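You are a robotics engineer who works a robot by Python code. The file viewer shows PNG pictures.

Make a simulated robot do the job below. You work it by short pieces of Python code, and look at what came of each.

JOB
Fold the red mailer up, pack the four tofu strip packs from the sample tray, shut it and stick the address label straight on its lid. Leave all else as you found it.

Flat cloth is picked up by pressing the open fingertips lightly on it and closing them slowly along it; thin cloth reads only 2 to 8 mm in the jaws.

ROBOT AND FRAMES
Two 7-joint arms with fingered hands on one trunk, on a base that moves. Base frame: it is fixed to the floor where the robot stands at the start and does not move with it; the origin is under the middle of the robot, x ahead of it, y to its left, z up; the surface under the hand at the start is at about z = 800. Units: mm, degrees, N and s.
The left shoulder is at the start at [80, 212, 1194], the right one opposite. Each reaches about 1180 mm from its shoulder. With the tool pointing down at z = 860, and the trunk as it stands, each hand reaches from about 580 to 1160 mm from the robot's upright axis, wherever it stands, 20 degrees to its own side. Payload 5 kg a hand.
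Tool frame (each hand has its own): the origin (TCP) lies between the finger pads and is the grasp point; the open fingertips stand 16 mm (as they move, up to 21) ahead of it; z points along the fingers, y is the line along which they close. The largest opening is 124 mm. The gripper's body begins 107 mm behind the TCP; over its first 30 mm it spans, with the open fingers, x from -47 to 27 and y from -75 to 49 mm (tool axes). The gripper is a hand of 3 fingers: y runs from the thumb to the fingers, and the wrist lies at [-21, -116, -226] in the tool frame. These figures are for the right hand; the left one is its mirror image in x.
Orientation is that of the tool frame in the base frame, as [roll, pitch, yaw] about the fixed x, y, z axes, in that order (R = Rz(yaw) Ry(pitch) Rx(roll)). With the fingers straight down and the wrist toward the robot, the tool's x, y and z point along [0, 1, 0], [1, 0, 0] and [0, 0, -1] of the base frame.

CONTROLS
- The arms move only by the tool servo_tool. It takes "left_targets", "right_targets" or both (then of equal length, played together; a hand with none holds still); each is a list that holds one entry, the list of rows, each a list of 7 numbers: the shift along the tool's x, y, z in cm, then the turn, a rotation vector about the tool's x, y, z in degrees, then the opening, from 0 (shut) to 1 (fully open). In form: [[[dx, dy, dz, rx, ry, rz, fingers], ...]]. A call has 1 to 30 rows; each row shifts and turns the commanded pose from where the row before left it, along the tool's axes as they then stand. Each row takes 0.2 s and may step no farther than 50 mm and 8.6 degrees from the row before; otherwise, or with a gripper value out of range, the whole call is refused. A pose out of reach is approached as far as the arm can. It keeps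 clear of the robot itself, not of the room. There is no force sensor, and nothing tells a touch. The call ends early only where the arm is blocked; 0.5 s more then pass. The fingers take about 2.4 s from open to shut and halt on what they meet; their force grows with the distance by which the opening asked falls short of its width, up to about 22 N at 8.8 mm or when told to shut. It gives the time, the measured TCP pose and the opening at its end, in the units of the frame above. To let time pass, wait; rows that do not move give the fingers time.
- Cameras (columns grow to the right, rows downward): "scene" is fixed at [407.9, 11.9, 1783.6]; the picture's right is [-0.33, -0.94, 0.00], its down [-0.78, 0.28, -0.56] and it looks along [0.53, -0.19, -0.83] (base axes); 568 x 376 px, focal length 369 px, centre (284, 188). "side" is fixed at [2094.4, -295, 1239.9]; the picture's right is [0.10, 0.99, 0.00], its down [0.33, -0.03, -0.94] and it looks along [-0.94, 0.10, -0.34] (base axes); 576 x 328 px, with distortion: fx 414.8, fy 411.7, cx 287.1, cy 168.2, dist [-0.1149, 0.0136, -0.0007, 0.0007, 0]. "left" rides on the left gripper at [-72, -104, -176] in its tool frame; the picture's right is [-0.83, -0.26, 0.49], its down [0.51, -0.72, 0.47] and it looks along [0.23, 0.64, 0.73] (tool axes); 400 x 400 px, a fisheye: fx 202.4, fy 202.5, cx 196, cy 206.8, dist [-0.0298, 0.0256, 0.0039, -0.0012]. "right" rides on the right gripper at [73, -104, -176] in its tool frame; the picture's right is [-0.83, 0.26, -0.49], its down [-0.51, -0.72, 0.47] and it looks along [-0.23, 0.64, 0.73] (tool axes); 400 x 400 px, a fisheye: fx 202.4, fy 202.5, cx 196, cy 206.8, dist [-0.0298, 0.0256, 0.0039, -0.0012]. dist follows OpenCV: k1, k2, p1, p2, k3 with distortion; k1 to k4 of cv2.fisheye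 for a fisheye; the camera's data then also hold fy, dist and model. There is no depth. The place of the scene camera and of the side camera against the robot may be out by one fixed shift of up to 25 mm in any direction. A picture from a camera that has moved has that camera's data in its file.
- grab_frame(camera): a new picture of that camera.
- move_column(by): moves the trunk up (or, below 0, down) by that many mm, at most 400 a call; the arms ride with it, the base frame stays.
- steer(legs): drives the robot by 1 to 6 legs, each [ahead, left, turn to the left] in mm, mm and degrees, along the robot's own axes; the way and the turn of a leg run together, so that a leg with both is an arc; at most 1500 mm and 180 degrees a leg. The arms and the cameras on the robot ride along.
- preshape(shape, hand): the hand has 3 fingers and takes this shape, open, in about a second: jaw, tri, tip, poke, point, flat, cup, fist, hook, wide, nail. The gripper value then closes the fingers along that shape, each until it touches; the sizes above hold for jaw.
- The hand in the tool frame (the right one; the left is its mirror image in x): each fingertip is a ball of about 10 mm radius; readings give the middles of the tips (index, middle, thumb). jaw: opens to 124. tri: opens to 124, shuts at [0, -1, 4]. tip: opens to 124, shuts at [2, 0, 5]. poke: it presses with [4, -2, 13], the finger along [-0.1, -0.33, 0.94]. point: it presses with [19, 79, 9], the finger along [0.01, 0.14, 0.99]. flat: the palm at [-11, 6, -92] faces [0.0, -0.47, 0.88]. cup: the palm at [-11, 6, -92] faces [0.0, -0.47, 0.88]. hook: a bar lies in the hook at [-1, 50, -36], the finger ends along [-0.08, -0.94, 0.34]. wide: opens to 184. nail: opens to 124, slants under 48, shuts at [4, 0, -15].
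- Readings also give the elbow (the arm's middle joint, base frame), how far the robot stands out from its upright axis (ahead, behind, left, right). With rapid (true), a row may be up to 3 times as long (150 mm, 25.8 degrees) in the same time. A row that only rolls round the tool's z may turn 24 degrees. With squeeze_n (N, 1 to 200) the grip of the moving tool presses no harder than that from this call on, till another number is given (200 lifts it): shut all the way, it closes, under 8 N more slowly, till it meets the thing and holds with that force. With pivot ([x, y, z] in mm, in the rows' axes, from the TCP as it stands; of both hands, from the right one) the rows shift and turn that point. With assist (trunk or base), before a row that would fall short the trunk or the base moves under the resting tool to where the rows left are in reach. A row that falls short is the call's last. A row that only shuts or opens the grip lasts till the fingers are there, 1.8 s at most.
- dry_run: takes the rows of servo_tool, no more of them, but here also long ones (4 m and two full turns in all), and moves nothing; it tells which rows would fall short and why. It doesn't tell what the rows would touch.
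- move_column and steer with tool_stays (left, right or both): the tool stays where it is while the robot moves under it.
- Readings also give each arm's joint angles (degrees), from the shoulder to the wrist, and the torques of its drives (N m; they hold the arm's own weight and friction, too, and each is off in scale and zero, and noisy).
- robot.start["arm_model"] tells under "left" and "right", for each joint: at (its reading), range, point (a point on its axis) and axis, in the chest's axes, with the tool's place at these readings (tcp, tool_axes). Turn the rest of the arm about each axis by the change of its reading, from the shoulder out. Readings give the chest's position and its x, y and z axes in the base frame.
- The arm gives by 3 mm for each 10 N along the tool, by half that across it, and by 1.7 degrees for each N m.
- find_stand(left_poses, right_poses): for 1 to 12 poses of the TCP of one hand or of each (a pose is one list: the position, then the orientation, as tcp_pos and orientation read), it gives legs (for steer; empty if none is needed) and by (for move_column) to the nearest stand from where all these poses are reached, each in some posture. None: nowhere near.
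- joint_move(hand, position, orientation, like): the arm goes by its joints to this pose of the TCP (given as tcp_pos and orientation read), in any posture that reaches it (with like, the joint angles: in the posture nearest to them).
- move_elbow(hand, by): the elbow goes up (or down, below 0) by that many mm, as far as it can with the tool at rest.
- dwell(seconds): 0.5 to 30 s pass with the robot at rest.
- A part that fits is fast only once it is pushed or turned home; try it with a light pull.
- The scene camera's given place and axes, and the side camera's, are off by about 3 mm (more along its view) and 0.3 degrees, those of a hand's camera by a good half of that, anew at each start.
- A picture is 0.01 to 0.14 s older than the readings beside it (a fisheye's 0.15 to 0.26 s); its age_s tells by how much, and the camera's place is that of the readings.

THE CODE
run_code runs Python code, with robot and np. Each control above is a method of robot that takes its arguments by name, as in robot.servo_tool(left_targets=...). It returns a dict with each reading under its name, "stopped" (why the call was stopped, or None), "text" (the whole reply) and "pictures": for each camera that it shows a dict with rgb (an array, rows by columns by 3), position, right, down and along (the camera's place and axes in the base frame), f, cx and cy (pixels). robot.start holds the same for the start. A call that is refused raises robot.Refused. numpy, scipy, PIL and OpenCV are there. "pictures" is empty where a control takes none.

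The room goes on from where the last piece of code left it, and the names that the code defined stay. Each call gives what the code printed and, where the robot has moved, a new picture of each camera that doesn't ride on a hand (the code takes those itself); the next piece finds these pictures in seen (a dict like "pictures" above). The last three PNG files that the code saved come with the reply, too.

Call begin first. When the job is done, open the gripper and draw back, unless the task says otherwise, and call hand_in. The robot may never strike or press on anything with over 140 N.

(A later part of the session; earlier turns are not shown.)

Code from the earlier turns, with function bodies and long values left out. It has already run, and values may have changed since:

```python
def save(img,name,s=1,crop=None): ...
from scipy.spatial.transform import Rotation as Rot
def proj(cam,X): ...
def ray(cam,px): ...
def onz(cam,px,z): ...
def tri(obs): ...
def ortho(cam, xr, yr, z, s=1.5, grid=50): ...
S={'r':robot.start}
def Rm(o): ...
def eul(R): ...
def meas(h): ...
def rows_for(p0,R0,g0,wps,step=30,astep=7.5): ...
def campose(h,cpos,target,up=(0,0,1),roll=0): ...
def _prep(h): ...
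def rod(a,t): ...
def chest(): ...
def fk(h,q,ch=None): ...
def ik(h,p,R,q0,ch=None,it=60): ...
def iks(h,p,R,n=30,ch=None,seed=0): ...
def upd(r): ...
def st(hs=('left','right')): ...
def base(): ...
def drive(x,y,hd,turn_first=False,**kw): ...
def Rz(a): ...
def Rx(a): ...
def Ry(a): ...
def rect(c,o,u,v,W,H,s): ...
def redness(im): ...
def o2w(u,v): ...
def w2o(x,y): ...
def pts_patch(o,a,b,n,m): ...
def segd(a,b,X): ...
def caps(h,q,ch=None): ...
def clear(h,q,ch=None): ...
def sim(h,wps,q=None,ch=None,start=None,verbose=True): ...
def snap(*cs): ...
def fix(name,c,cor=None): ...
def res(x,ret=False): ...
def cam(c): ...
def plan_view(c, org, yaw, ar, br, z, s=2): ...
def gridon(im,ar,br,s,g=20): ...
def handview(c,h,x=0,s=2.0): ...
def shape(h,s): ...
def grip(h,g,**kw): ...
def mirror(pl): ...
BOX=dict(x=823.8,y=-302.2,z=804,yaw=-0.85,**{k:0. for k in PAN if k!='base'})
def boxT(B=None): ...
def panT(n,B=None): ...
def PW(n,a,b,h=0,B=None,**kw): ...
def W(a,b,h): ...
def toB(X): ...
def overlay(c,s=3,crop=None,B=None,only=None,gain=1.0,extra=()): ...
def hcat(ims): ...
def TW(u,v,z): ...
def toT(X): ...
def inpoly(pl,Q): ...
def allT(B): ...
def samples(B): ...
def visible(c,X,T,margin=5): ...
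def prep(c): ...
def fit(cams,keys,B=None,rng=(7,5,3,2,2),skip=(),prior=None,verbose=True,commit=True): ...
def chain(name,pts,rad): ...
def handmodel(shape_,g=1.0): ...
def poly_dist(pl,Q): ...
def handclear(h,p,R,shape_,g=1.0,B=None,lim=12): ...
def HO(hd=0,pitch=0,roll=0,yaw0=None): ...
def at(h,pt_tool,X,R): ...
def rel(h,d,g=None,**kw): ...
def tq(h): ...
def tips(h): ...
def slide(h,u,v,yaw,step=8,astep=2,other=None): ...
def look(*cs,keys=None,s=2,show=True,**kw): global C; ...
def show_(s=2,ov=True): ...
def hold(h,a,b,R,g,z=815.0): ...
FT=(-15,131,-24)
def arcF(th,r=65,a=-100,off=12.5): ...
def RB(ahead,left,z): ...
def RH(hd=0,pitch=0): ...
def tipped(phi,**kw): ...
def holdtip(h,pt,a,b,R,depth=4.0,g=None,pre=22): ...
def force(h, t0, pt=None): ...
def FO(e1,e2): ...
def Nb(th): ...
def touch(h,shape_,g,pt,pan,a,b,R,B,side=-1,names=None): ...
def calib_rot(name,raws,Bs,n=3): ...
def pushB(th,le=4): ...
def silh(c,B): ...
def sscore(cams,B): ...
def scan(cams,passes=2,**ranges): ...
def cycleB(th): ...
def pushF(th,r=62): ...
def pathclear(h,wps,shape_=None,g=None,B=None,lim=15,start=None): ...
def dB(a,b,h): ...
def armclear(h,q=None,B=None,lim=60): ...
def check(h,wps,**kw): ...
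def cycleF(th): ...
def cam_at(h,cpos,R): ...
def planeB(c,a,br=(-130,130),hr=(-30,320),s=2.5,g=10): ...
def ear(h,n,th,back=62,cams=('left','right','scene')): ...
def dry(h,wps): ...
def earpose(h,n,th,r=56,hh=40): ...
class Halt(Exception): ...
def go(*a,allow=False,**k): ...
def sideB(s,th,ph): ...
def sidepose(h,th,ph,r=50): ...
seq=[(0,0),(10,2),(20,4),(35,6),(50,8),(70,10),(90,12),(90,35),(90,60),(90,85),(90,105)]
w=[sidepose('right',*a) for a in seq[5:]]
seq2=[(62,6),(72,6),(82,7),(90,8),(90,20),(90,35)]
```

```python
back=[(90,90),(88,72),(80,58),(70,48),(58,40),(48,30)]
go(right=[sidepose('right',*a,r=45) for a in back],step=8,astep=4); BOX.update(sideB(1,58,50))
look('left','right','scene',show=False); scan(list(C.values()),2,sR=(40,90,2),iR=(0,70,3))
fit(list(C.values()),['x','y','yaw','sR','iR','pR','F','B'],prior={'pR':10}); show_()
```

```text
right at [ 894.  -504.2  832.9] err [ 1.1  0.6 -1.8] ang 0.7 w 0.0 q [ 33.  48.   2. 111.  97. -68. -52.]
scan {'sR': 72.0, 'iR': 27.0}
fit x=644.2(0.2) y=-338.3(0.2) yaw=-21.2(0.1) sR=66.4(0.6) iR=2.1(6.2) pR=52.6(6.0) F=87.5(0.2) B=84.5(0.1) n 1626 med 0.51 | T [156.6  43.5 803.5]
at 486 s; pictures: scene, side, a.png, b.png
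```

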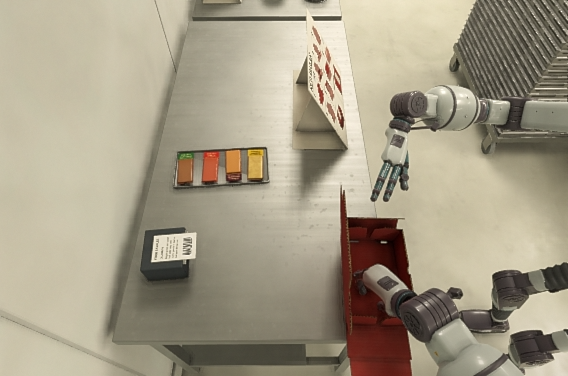

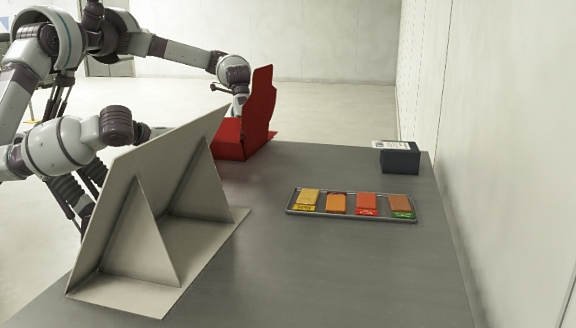

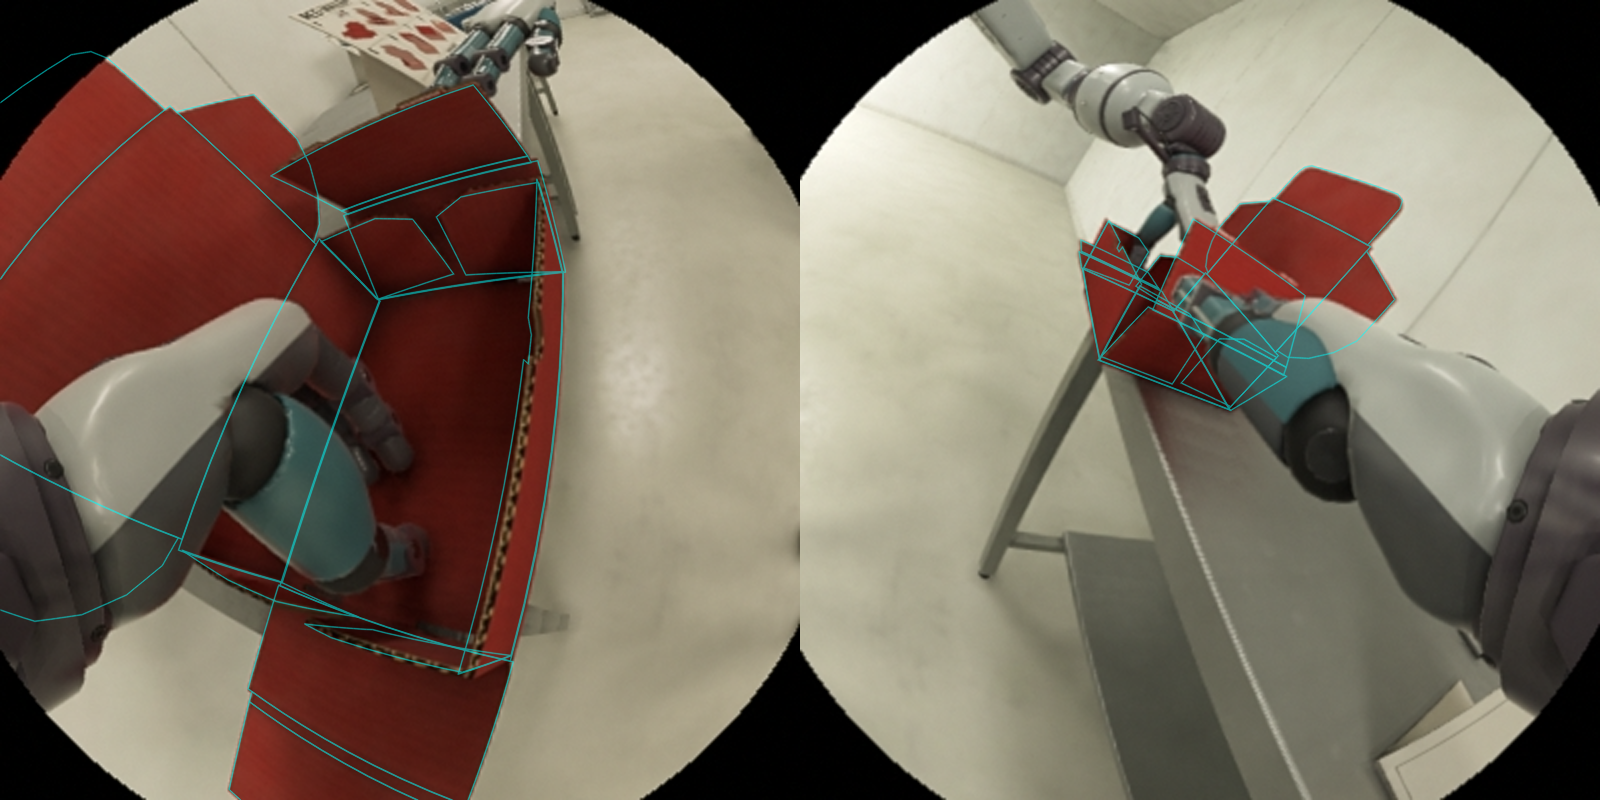

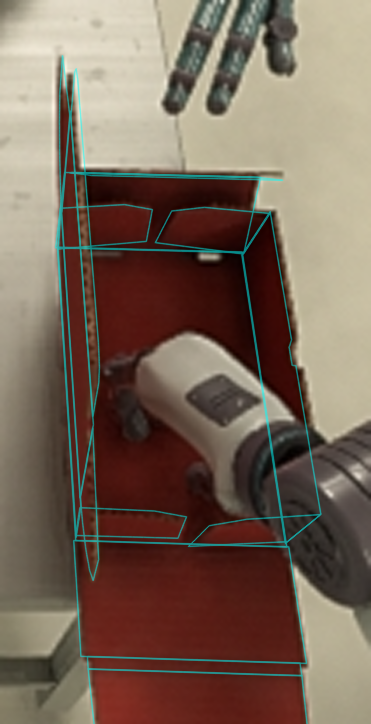

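```python
def rollpose(h,th,ph,ht,r,extra=0.0,b=-4):
    s=1 if h=='right' else -1; n='R' if s>0 else 'L'; B=sideB(s,th,ph)
    T_=toB(PW('s'+n,s*(119+ht),b,-12.5,B=B)); F_=toB(PW('i'+n,s*(205.5+r),b,-12.5,B=B))
    d=F_-T_; dist=np.hypot(d[0],d[2]); pitch=np.degrees(np.arctan2(d[2],-s*d[0]))+1.5*60/dist
    w=dist-20+extra; R=HO(90*s,pitch); g=w/124
    return at(h,(0,-(w/2+10.5),3),W(*T_),R),R,g,B,pitch
RS=[(66,55,52,52,22),(74,55,52,52,18),(82,55,52,52,12),(90,57,52,52,0),(90,72,52,50,0),(90,90,52,48,0),(90,105,52,46,0),(90,120,52,46,0),(90,135,52,46,0),(90,150,50,46,0),(90,162,47,45,0),(90,172,44,44,0),(90,180,42,44,0)]
for a in RS:
    p,R,g,B,pt=rollpose('right',*a); print(a,'pitch %.0f w %.0f'%(pt,g*124),toB(p),handclear('right',p,R,'jaw',g,B=B,lim=10))
p,R,g,B,pt=rollpose('right',*RS[0]); w=[(p+dB(45,-120,40),HO(65,45),g),(p+dB(25,0,0),R,g),(p,R,g)]
sim('right',w+[rollpose('right',*a)[:2] for a in RS]); print(dry('right',w+[rollpose('right',*a)[:2] for a in RS]))
```

```text
(66, 55, 52, 52, 22) pitch 80 w 91 [144.2  -4.   98. ] {'sR': (0.5, 'thumbT'), 'iR': (7.7, 'midT'), 'TABLE': (-36.5, 'wristT')}
(74, 55, 52, 52, 18) pitch 72 w 87 [130.9  -4.   98.7] {'sR': (0.5, 'thumbT'), 'iR': (6.3, 'midT'), 'TABLE': (-1.4, 'wristT')}
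(82, 55, 52, 52, 12) pitch 64 w 81 [118.3  -4.   96.7] {'eFR': (3.5, 'thumbT'), 'eBR': (8.9, 'thumbT'), 'sR': (0.5, 'thumbT'), 'iR': (4.1, 'midT')}
(90, 57, 52, 52, 0) pitch 55 w 69 [107.3  -4.   90.1] {'eFR': (-3.5, 'thumbT'), 'eBR': (4.4, 'thumbT'), 'sR': (0.4, 'thumbT'), 'iR': (-0.2, 'midT')}
(90, 72, 52, 50, 0) pitch 46 w 65 [103.1  -4.   84.4] {'eFR': (-3.4, 'thumbT'), 'eBR': (4.4, 'thumbT'), 'sR': (0.5, 'thumbT'), 'iR': (-0.1, 'midT')}
(90, 90, 52, 48, 0) pitch 35 w 59 [99.9 -4.  77. ] {'eFR': (-3.4, 'thumbT'), 'eBR': (4.5, 'thumbT'), 'sR': (0.5, 'thumbT'), 'iR': (0.0, 'midT')}
(90, 105, 52, 46, 0) pitch 26 w 53 [99.3 -4.  70.6] {'eFR': (-3.3, 'thumbT'), 'eBR': (4.5, 'thumbT'), 'sR': (0.6, 'thumbT'), 'iR': (0.1, 'midT')}
(90, 120, 52, 46, 0) pitch 17 w 47 [99.2 -4.  64.2] {'eFR': (-3.2, 'thumbT'), 'eBR': (4.5, 'thumbT'), 'sR': (0.7, 'thumbT'), 'iR': (0.2, 'midT')}
(90, 135, 52, 46, 0) pitch 7 w 41 [100.7  -4.   58.1] {'eFR': (-3.2, 'thumbT'), 'eBR': (4.6, 'thumbT'), 'sR': (0.7, 'thumbT'), 'iR': (0.3, 'midT')}
(90, 150, 50, 46, 0) pitch -2 w 33 [103.8  -4.   51.6] {'eFR': (-3.3, 'thumbT'), 'eBR': (4.4, 'thumbT'), 'sR': (0.6, 'thumbT'), 'pR': (7.7, 'thumb'), 'iR': (0.3, 'indexT')}
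(90, 162, 47, 45, 0) pitch -6 w 26 [107.5  -4.   47. ] {'eFR': (-3.4, 'thumbT'), 'eBR': (4.1, 'thumbT'), 'sR': (0.6, 'thumbT'), 'pR': (6.0, 'thumb'), 'iR': (0.4, 'midT')}
(90, 172, 44, 44, 0) pitch -8 w 19 [111.   -4.   43.8] {'eFR': (-3.4, 'thumbT'), 'eBR': (3.9, 'thumbT'), 'sR': (0.6, 'thumbT'), 'pR': (4.7, 'thumb'), 'iR': (0.5, 'indexT')}
(90, 180, 42, 44, 0) pitch -10 w 13 [113.8  -4.   41.4] {'eFR': (-3.7, 'thumb'), 'eBR': (3.7, 'thumbT'), 'sR': (0.5, 'thumbT'), 'pR': (3.2, 'thumb'), 'iR': (0.5, 'indexT')}
sim right err 0.001 margin 17 {'card': (7, 'wrist'), 'wall': (624, 'wrist'), 'disp': (479, 'hand'), 'table': (-41, 'wrist')} q_end [ 76.  35. -41. 103.  75. -93. -39.]
every row is in reach
at 486 s; pictures: scene, side
```

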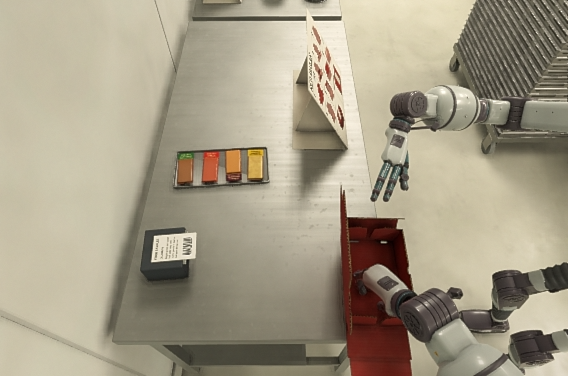

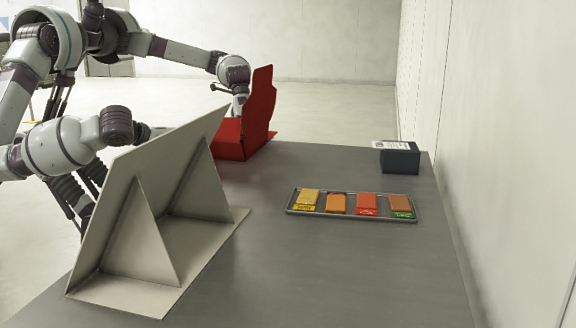

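```python
def leadpose(h,th,ph,r,w,pitch=26,b=-4):
    s=1 if h=='right' else -1; n='R' if s>0 else 'L'; B=sideB(s,th,ph); R=HO(90*s,pitch)
    return at(h,(0,w/2+10,5),PW('i'+n,s*(205.5+r),b,-12.5,B=B),R),R,w/124,B,pitch
LS=[(58,48,50,74),(66,55,50,74),(76,57,50,74),(86,60,50,74),(90,72,50,74),(90,84,48,69),(90,95,47,62)]
RS=[(90,105,52,46),(90,120,52,46),(90,135,52,46),(90,150,50,46),(90,162,47,45),(90,172,44,44),(90,180,42,44)]
plan=[leadpose('right',*a) for a in LS]+[rollpose('right',*a) for a in RS]
for p,R,g,B,pt in plan[:8]: print('pitch %.0f w %.0f'%(pt,g*124),toB(p),{k:v for k,v in handclear('right',p,R,'jaw',g,B=B,lim=12).items() if k[0]!='e'})
w=[(at('right',FT,W(215,-40,150),HO(60,20)),HO(60,20))]
check('right',w); go(right=w,quiet=True); upd(robot.move_elbow(hand='right',by=150)); shape('right','jaw'); grip('right',74/124); st(['right'])
p,R,g=plan[0][:3]; w=[(p+dB(8,-40,25),HO(80,26),g),(p,R,g)]
check('right',w); sim('right',w+[a[:2] for a in plan]); print(dry('right',w+[a[:2] for a in plan]))
```

```text
pitch 26 w 74 [203.9  -4.  109.3] {'iR': (-0.1, 'midT')}
pitch 26 w 74 [179.4  -4.  112.1] {'iR': (-0.1, 'midT')}
pitch 26 w 74 [155.1  -4.  112.1] {'iR': (-0.0, 'midT')}
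pitch 26 w 74 [130.7  -4.  106.8] {'iR': (-0.0, 'midT')}
pitch 26 w 74 [114.9  -4.   95.2] {'iR': (0.0, 'midT')}
pitch 26 w 69 [109.4  -4.   85.9] {'iR': (0.1, 'midT')}
pitch 26 w 62 [104.3  -4.   77.8] {'sR': (9.8, 'thumbT'), 'iR': (0.1, 'midT')}
pitch 26 w 53 [99.3 -4.  70.6] {'sR': (0.6, 'thumbT'), 'iR': (0.1, 'midT')}
right box: {} | arm: {} | room: {} ik 0.000 | every row is in reach
right [ 889.1 -553.9  888. ] [ 159.8   -0.3 -141.2] w 74.5 jaw q [ 19.1  73.4   3.1 122.1 107.3 -43.8 -43.4] el [ 1069.1 -1126.3  1058.5]
right box: {} | arm: {} | room: {} ik 0.001 | every row is in reach
sim right err 0.001 margin 25 {'card': (100, 'wrist'), 'wall': (624, 'wrist'), 'disp': (479, 'hand'), 'table': (110, 'hand')} q_end [ 83.  40. -52. 103.  81. -85. -37.]
every row is in reach
at 491 s; pictures: scene, side
```

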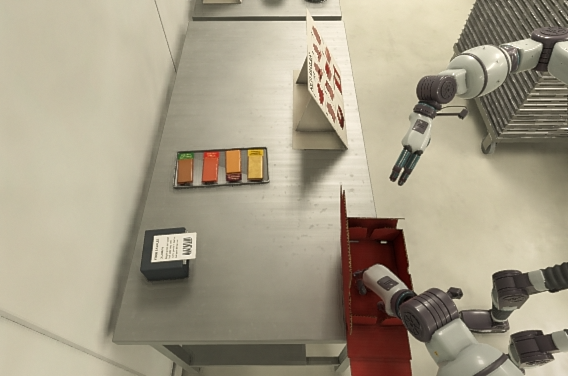

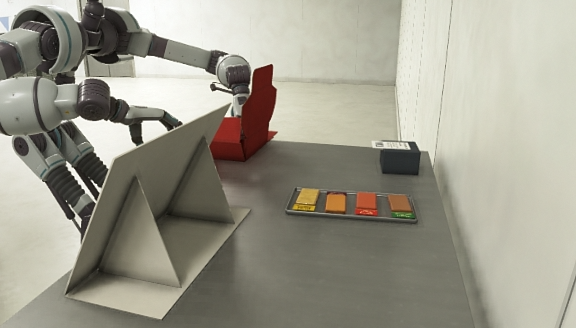

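```python
def rows_for(p0,R0,g0,wps,step=30,astep=7.5):
    rows=[]; p,R,g=p0.copy(),R0.copy(),g0
    for (p1,R1,g1) in wps:
        p1=np.array(p1,float); rv=Rot.from_matrix(R.T@R1).as_rotvec()
        n=max(1,int(np.ceil(max(np.linalg.norm(p1-p)/step,np.degrees(np.linalg.norm(rv))/astep)-1e-6)))
        ps,Rs,gs=p.copy(),R.copy(),g; ng=max(1,min(n,int(abs(g1-gs)*124/4)))
        for i in range(1,n+1):
            pn=ps+(p1-ps)*i/n; Rn=Rs@Rot.from_rotvec(rv*i/n).as_matrix()
            d=R.T@(pn-p)/10; w=np.degrees(Rot.from_matrix(R.T@Rn).as_rotvec())
            g=gs+(g1-gs)*np.floor(ng*i/n+0.5)/ng
            rows.append([*map(float,d),*map(float,w),float(np.clip(g,0,1))]); p,R=pn,Rn
    return rows
go(right=w,step=20,quiet=True); print(clear('right',np.array(S['r']['right_joint angles'])))
go(right=[a[:3] for a in plan[1:8]],step=6,astep=3); BOX.update(sideB(1,90,103))
look('left','right','scene',keys=['sR','iR'],show=False); print(toB(tips('right')))
go(right=[a[:3] for a in plan[8:10]],step=4,astep=3); BOX.update(sideB(1,90,133))
look('left','right','scene',keys=['sR','iR','F','B']); print(toB(tips('right')),toB(tips('left'))[:,2])
```

```text
{'card': (99, 'wrist'), 'wall': (630, 'wrist'), 'disp': (512, 'hand'), 'table': (154, 'fore2')}
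right at [ 737.4 -377.9  873.2] err [ 2.1 -0.  -0.9] ang 0.1 w 53.7 q [ 65.  41. -31.  99. 105. -71. -57.]
fit sR=90.7(0.3) iR=50.9(0.7) n 1302 med 0.68 | T [156.6  43.5 803.5]
[[ 65.8 -11.8  82.7]
 [ 64.8  12.7  83. ]
 [133.3  -3.5  50.7]]
right at [ 736.7 -378.7  861.1] err [ 0.1 -0.3 -0.5] ang 0.5 w 43.0 q [ 74.  41. -41. 102.  90. -78. -44.]
fit sR=89.1(0.3) iR=64.1(0.7) F=87.4(0.1) B=85.3(0.1) n 1263 med 0.65 | T [156.6  43.5 803.5]
[[ 72.1 -11.9  56.7]
 [ 70.9  10.5  56.3]
 [131.2  -4.1  50.7]] [11.7 11.4 12.1]
at 502 s; pictures: scene, side, a.png, b.png
```

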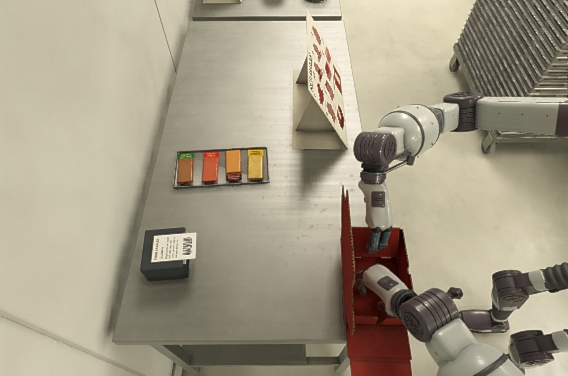

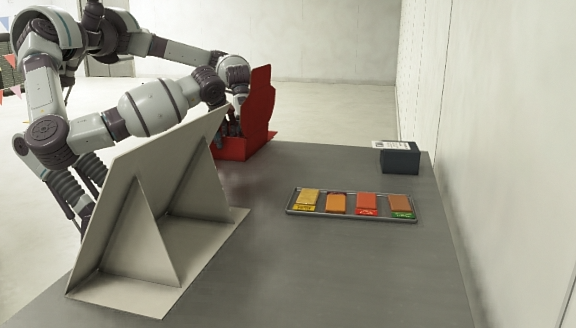

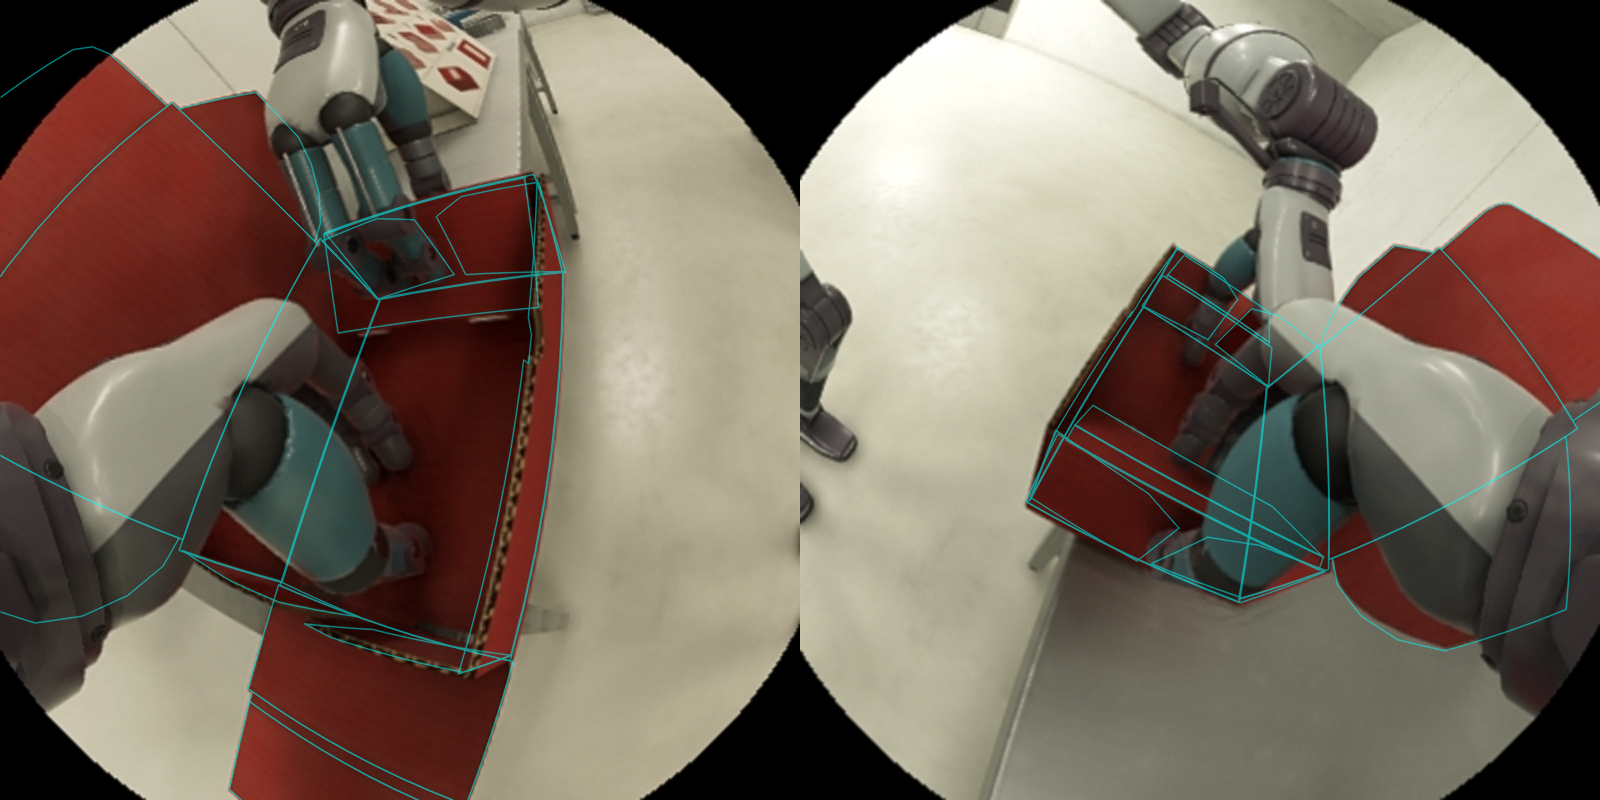

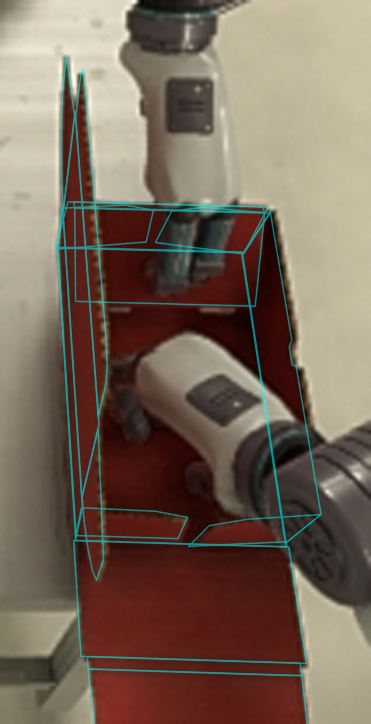

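```python
go(right=[a[:3] for a in plan[10:12]],step=4,astep=3); BOX.update(sideB(1,90,160))
look('left','right','scene',keys=['sR','iR','F','B'],show=False); print(toB(tips('right')),toB(tips('left'))[:,2])
def zoom(c,X,rad=70,s=5,gain=1.6,ov=False):
    u,v=proj(c,X); H_,W_=c['rgb'].shape[:2]; x0=int(np.clip(u-rad,0,W_-2*rad)); y0=int(np.clip(v-rad,0,H_-2*rad))
    return overlay(c,s,(x0,y0,x0+2*rad,y0+2*rad),only=None if ov else [],gain=gain)
save(hcat([zoom(C['left'],W(105,0,25),75,5,2.0),zoom(C['scene'],W(105,0,25),40,9,1.8)]),'a.png')
```

```text
right at [ 746.  -382.1  850.1] err [ 3.1 -1.2 -0.4] ang 0.4 w 26.2 q [ 79.  40. -47. 103.  82. -84. -39.]
fit sR=87.1(0.2) iR=69.3(1.8) F=87.6(0.1) B=85.0(0.1) n 1228 med 0.61 | T [156.6  43.5 803.5]
[[ 88.1 -11.8  39.8]
 [ 87.   11.9  40.7]
 [132.1  -3.8  47.1]] [11.3 11.4 11.9]
at 505 s; pictures: scene, side, a.png
```

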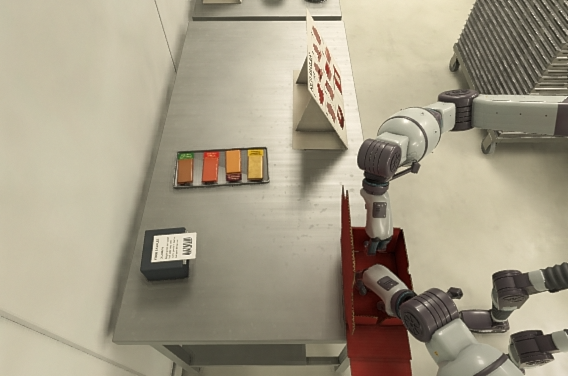

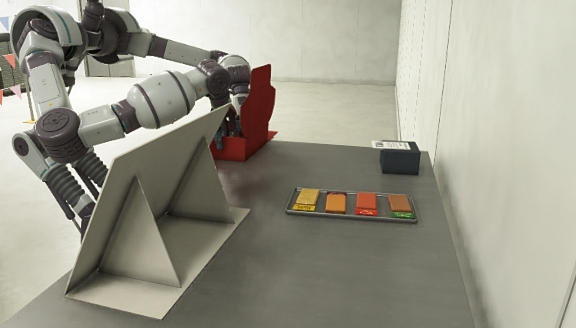

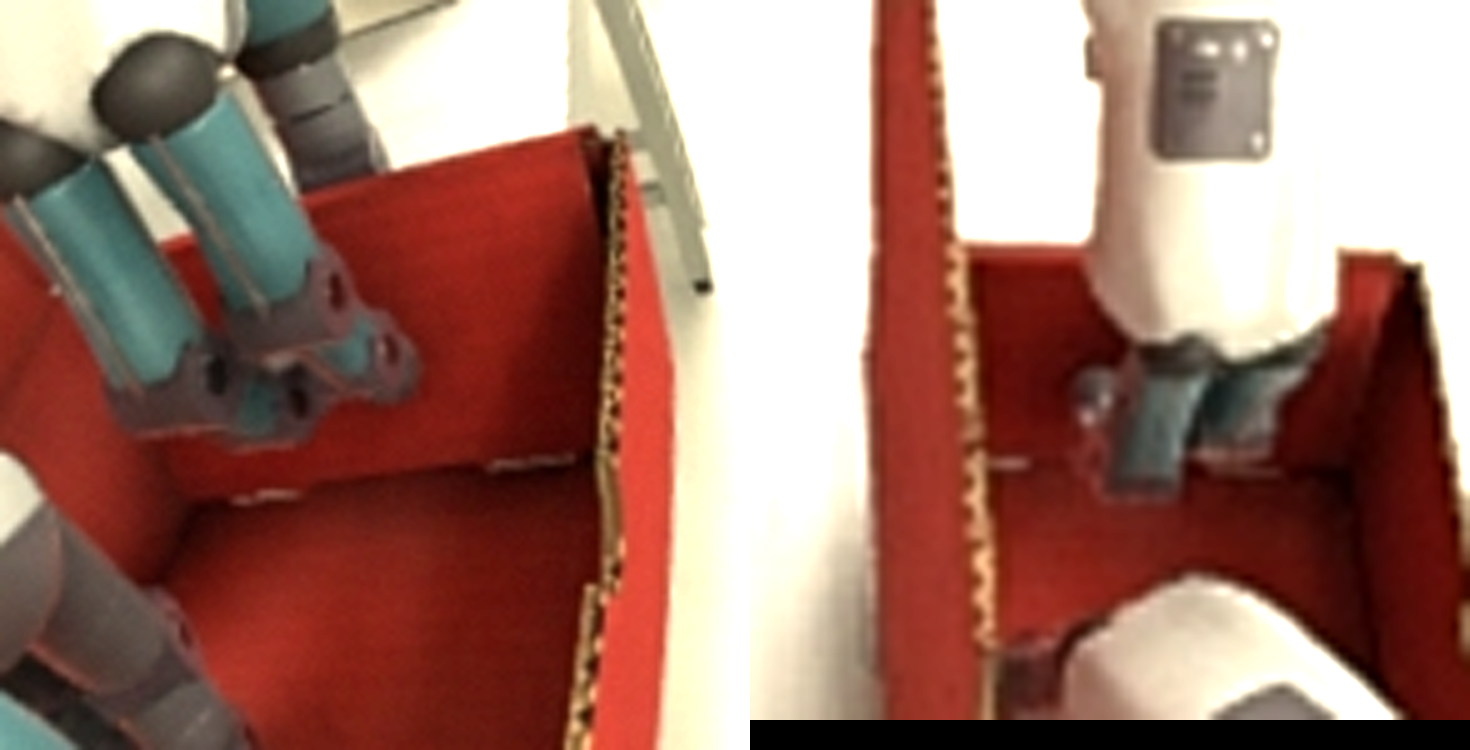

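```python
ww=[(a[0]+dB(-2,0,0),a[1],a[2]) for a in plan[12:]]
go(right=ww,step=3,astep=3); print(S['r']['right_gripper_width'],toB(tips('right')))
look('left','scene',show=False); z1=hcat([zoom(C['left'],W(105,0,25),75,5,2.0),zoom(C['scene'],W(105,0,25),40,9,1.8)])
print(grip('right',0),toB(tips('right')))
BOX.update(sideB(1,90,180))
look('left','right','scene',keys=['sR','iR','F','B'],show=False)
save(z1,'a.png'); save(hcat([zoom(C['left'],W(105,0,25),75,5,2.0),zoom(C['scene'],W(105,0,25),40,9,1.8)]),'b.png'); save(hcat([overlay(C[k],2) for k in ('left','right')]),'c.png')
```

```text
right at [ 745.7 -382.8  847.7] err [-1.3 -0.4  2.8] ang 0.7 w 22.1 q [ 81.  39. -49. 103.  80. -87. -38.]
22.1 [[ 95.8 -12.9  38.8]
 [ 95.1  11.3  38.2]
 [130.8  -5.   45.5]]
22.5 [[ 95.3 -12.5  38.7]
 [ 95.4  11.2  38.2]
 [131.   -5.2  45.4]]
fit sR=88.0(0.2) iR=86.8(1.1) F=87.1(0.1) B=86.4(0.1) n 1287 med 0.64 | T [156.6  43.5 803.5]
at 507 s; pictures: scene, side, a.png, b.png, c.png
```

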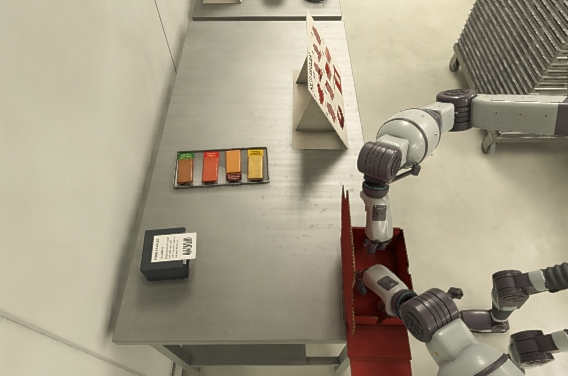

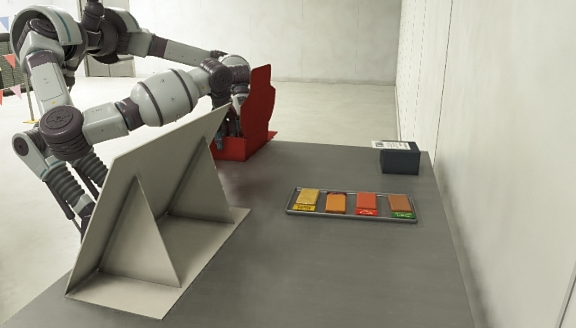

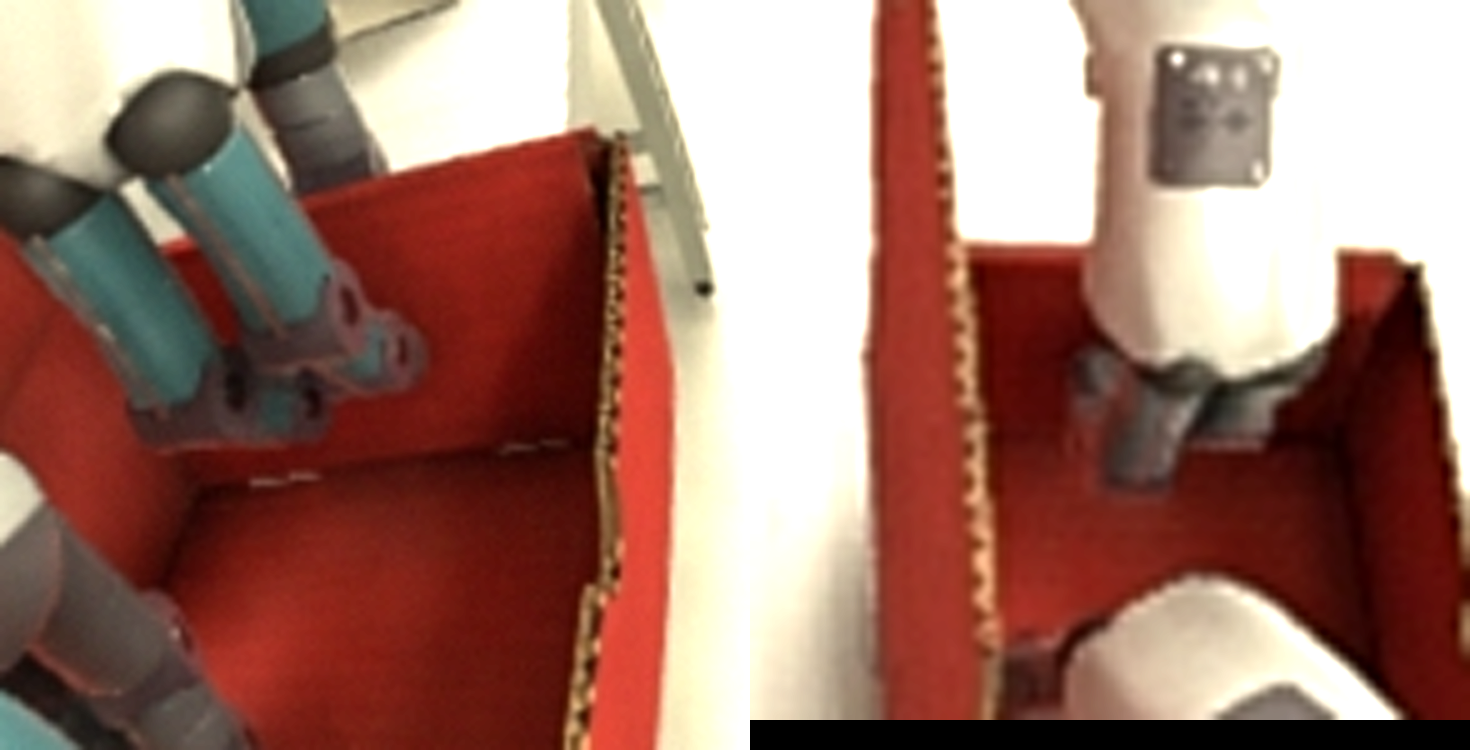

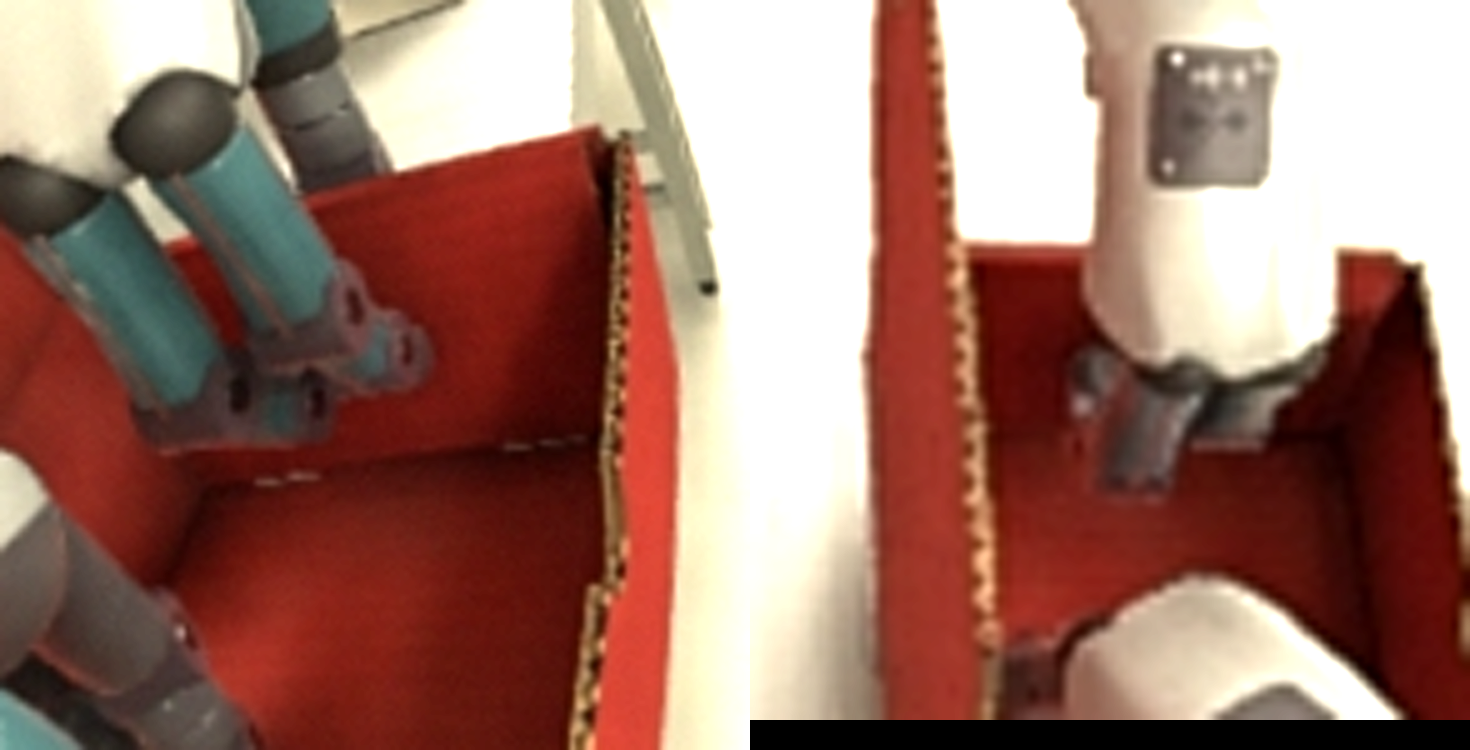

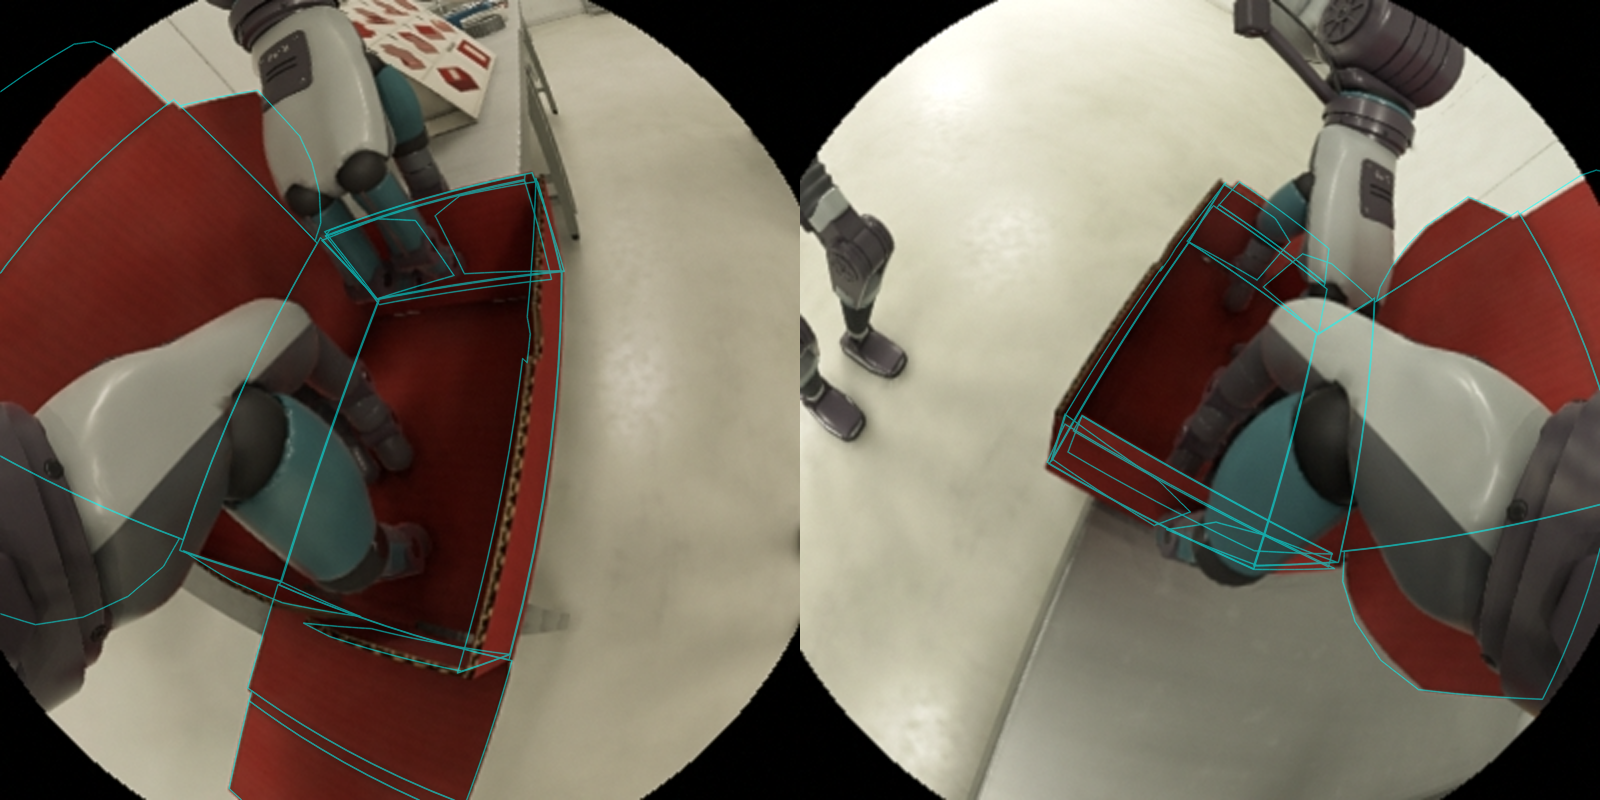

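```python
def topB(c,h,ar=(40,160),br=(-95,95),s=4,gain=2.2,g=10):
    im=plan_view(c,(BOX['x'],BOX['y']),BOX['yaw'],ar,br,BOX['z']+h,s); return gridon(np.clip(im*gain,0,255).astype(np.uint8),ar,br,s,g)
save(hcat([topB(C['left'],1),topB(C['scene'],1),topB(C['left'],79),]),'a.png')
print(S['r']['right_fingertips'])
```

```text
[[7.5, 16.5, 2.6], [-16.3, 17.1, 2.5], [0.4, -19.6, 2.6]]
at 507 s; pictures: a.png
```

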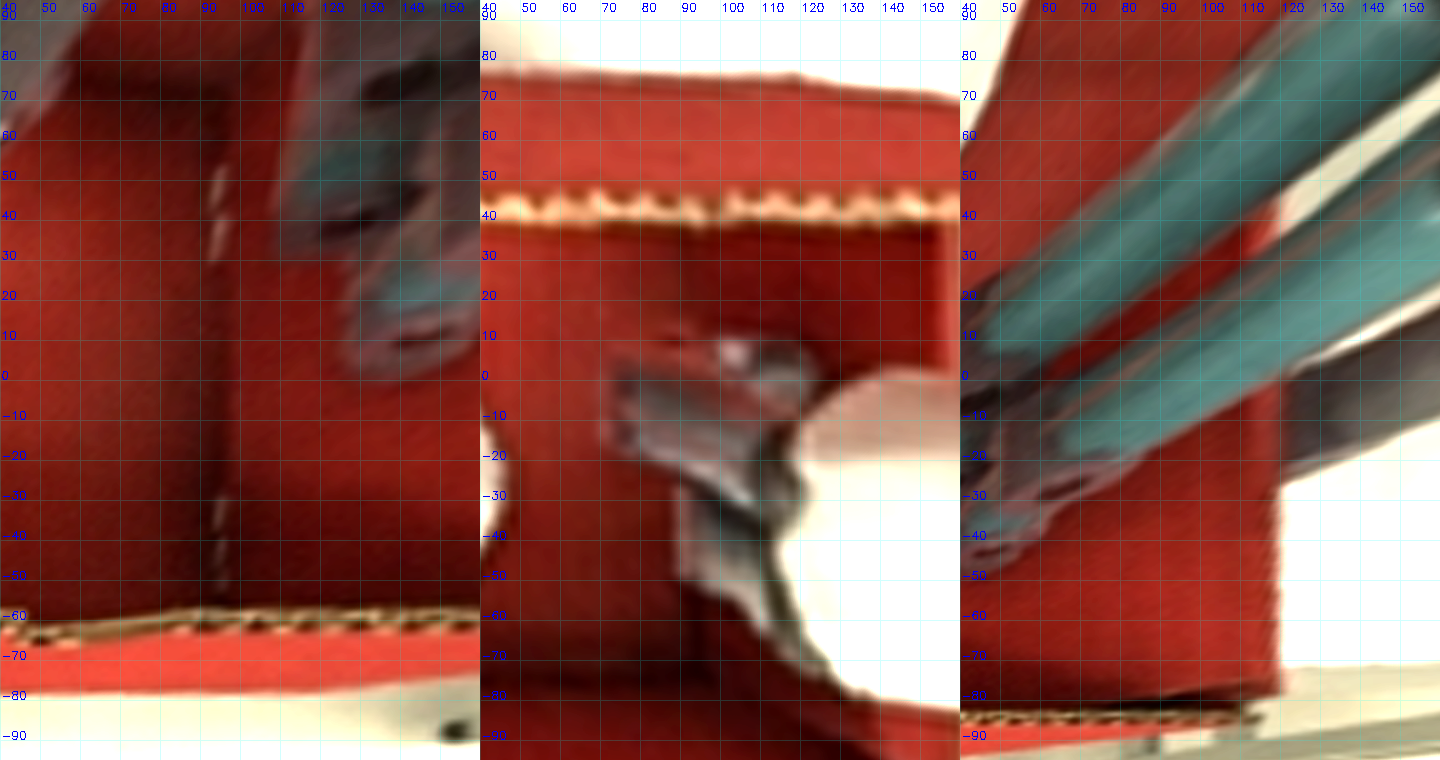

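```python
def pinch2(h,F_,T_,b=-4):
    s=1 if h=='right' else -1; d=np.array(F_,float)-np.array(T_,float); dist=np.hypot(*d); pitch=np.degrees(np.arctan2(d[1],-d[0])); R=HO(90*s,pitch)
    m=(np.array(F_,float)+T_)/2; return at(h,(0,-0.5,3.5),W(s*m[0],b,m[1]),R),R,(dist-20)/124
def tabview(h,name='a.png'):
    s=1 if h=='right' else -1; o='left' if h=='right' else 'right'; ar=(60,135) if s>0 else (-135,-60)
    save(hcat([zoom(C[o],W(105*s,0,25),75,5,2.0),topB(C[o],1,ar),topB(C['scene'],1,ar)]),name)
rel('left',[0,0,-2.5])
w=[pinch2('right',(92,30),(132.5,42)),pinch2('right',(89,18),(133.5,37))]
for p,R,g in w: print(toB(p),g*124,{k:v for k,v in handclear('right',p,R,'jaw',g,B=sideB(1,90,166),lim=8).items() if k[0]!='e'})
grip('right',25/124); print(S['r']['right_gripper_width'],toB(tips('right')))
go(right=w,step=4,astep=3); print(toB(tips('right')))
look('left','scene',show=False); tabview('right','a.png')
print(grip('right',0),toB(tips('right')))
look('left','scene','right',show=False); tabview('right','b.png')
```

```text
[110.8  -4.   39.2] 22.24038352098617 {'sR': (-1.2, 'thumb'), 'pR': (0.5, 'thumb'), 'iR': (-5.6, 'midT')}
[109.4  -4.   30.5] 28.386465049639654 {'base': (6.4, 'indexT'), 'sR': (-5.2, 'thumb'), 'pR': (-4.5, 'thumb'), 'iR': (-5.8, 'midT')}
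25.6 [[ 94.5 -13.3  34.8]
 [ 93.7  11.   35.2]
 [132.7  -3.9  41. ]]
right at [ 743.7 -380.8  837.2] err [-1.   0.8  3.2] ang 0.5 w 30.6 q [ 85.  36. -56. 102.  72. -94. -33.]
[[ 89.5 -12.6  21. ]
 [ 88.   12.3  20.9]
 [133.9  -3.3  41.1]]
27.3 [[ 96.6 -12.9  22.2]
 [ 95.3  11.1  21.9]
 [129.3  -5.   36.6]]
at 512 s; pictures: scene, side, a.png, b.png
```

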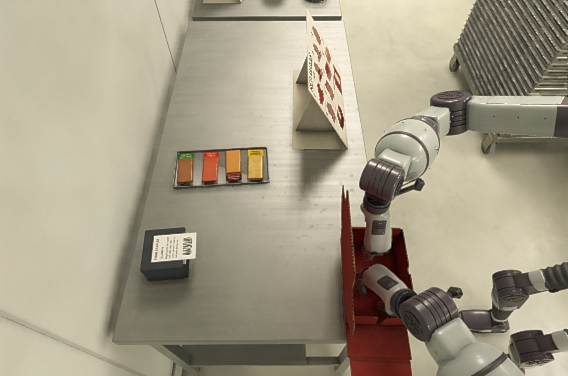

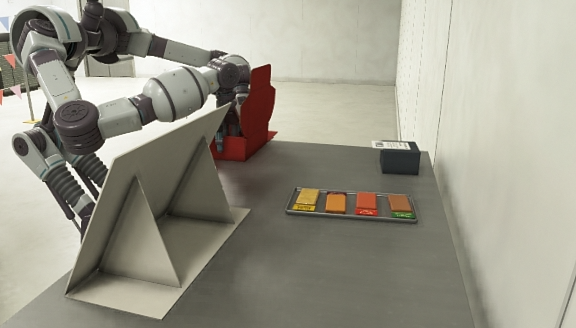

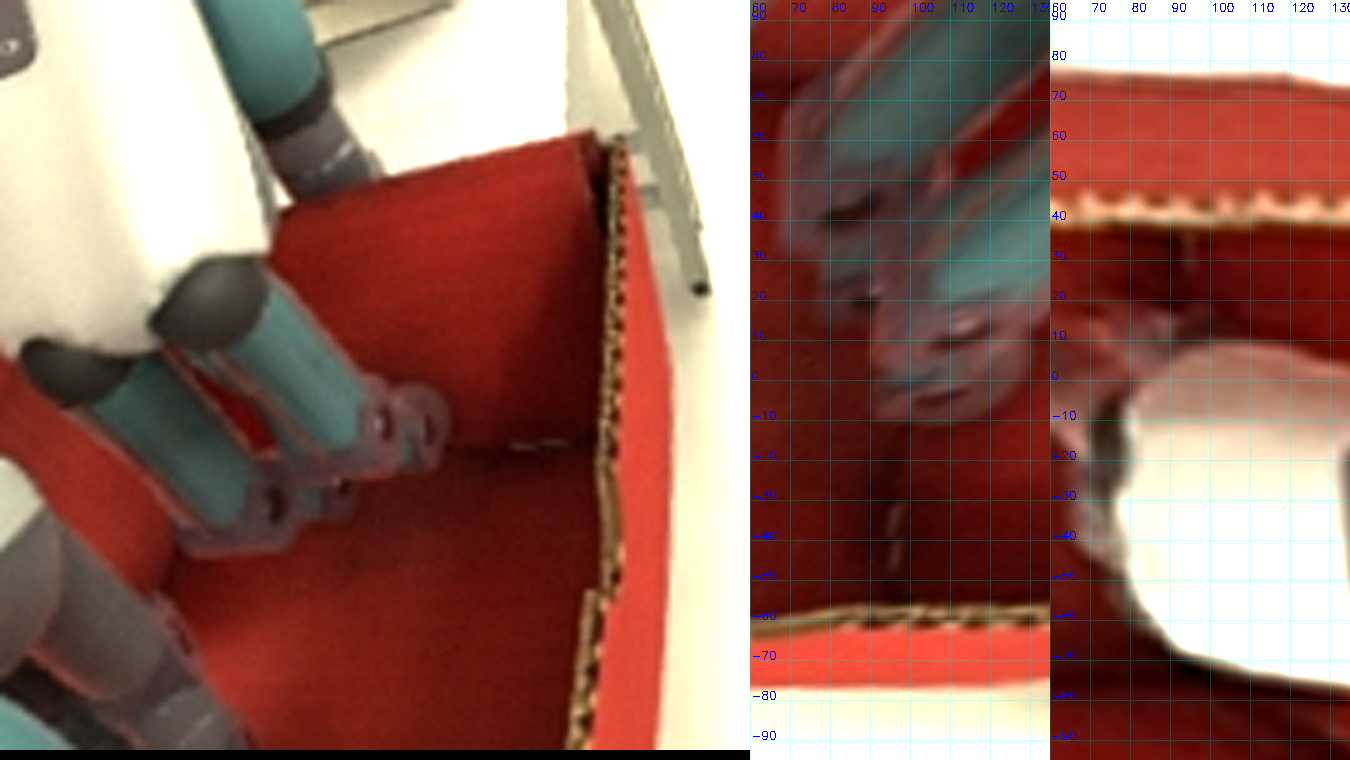

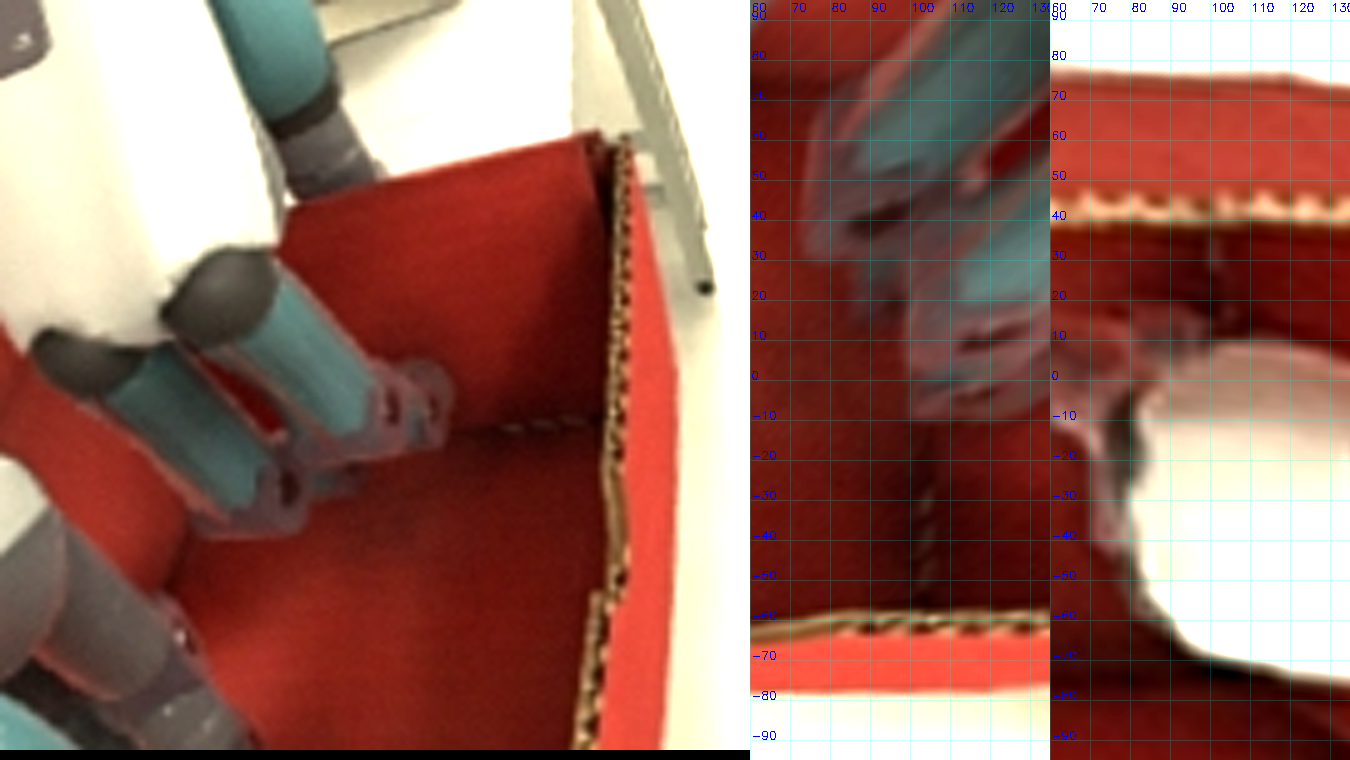

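```python
grip('right',27/124); print(S['r']['right_gripper_width'],toB(tips('right')))
rel('right',dB(2.5,0,-2))
print(grip('right',0),toB(tips('right')))
look('left','scene','right',keys=['x','y','sR'],show=False,commit=False); tabview('right','b.png'); print(toB(tips('left')))
```

```text
27.6 [[ 97.  -13.4  21.9]
 [ 95.6  10.6  21.6]
 [133.5  -5.3  37.2]]
25.3 [[ 96.6 -11.5  18. ]
 [ 96.5  11.3  16.6]
 [132.7  -4.5  34.6]]
fit x=643.5(0.2) y=-338.3(0.1) sR=87.5(0.2) n 1210 med 0.74 | T [156.   43.3 803.5]
[[-26.    6.6  11.5]
 [-36.6  26.4  11.8]
 [-74.5 -16.5  12. ]]
at 515 s; pictures: scene, side, b.png
```

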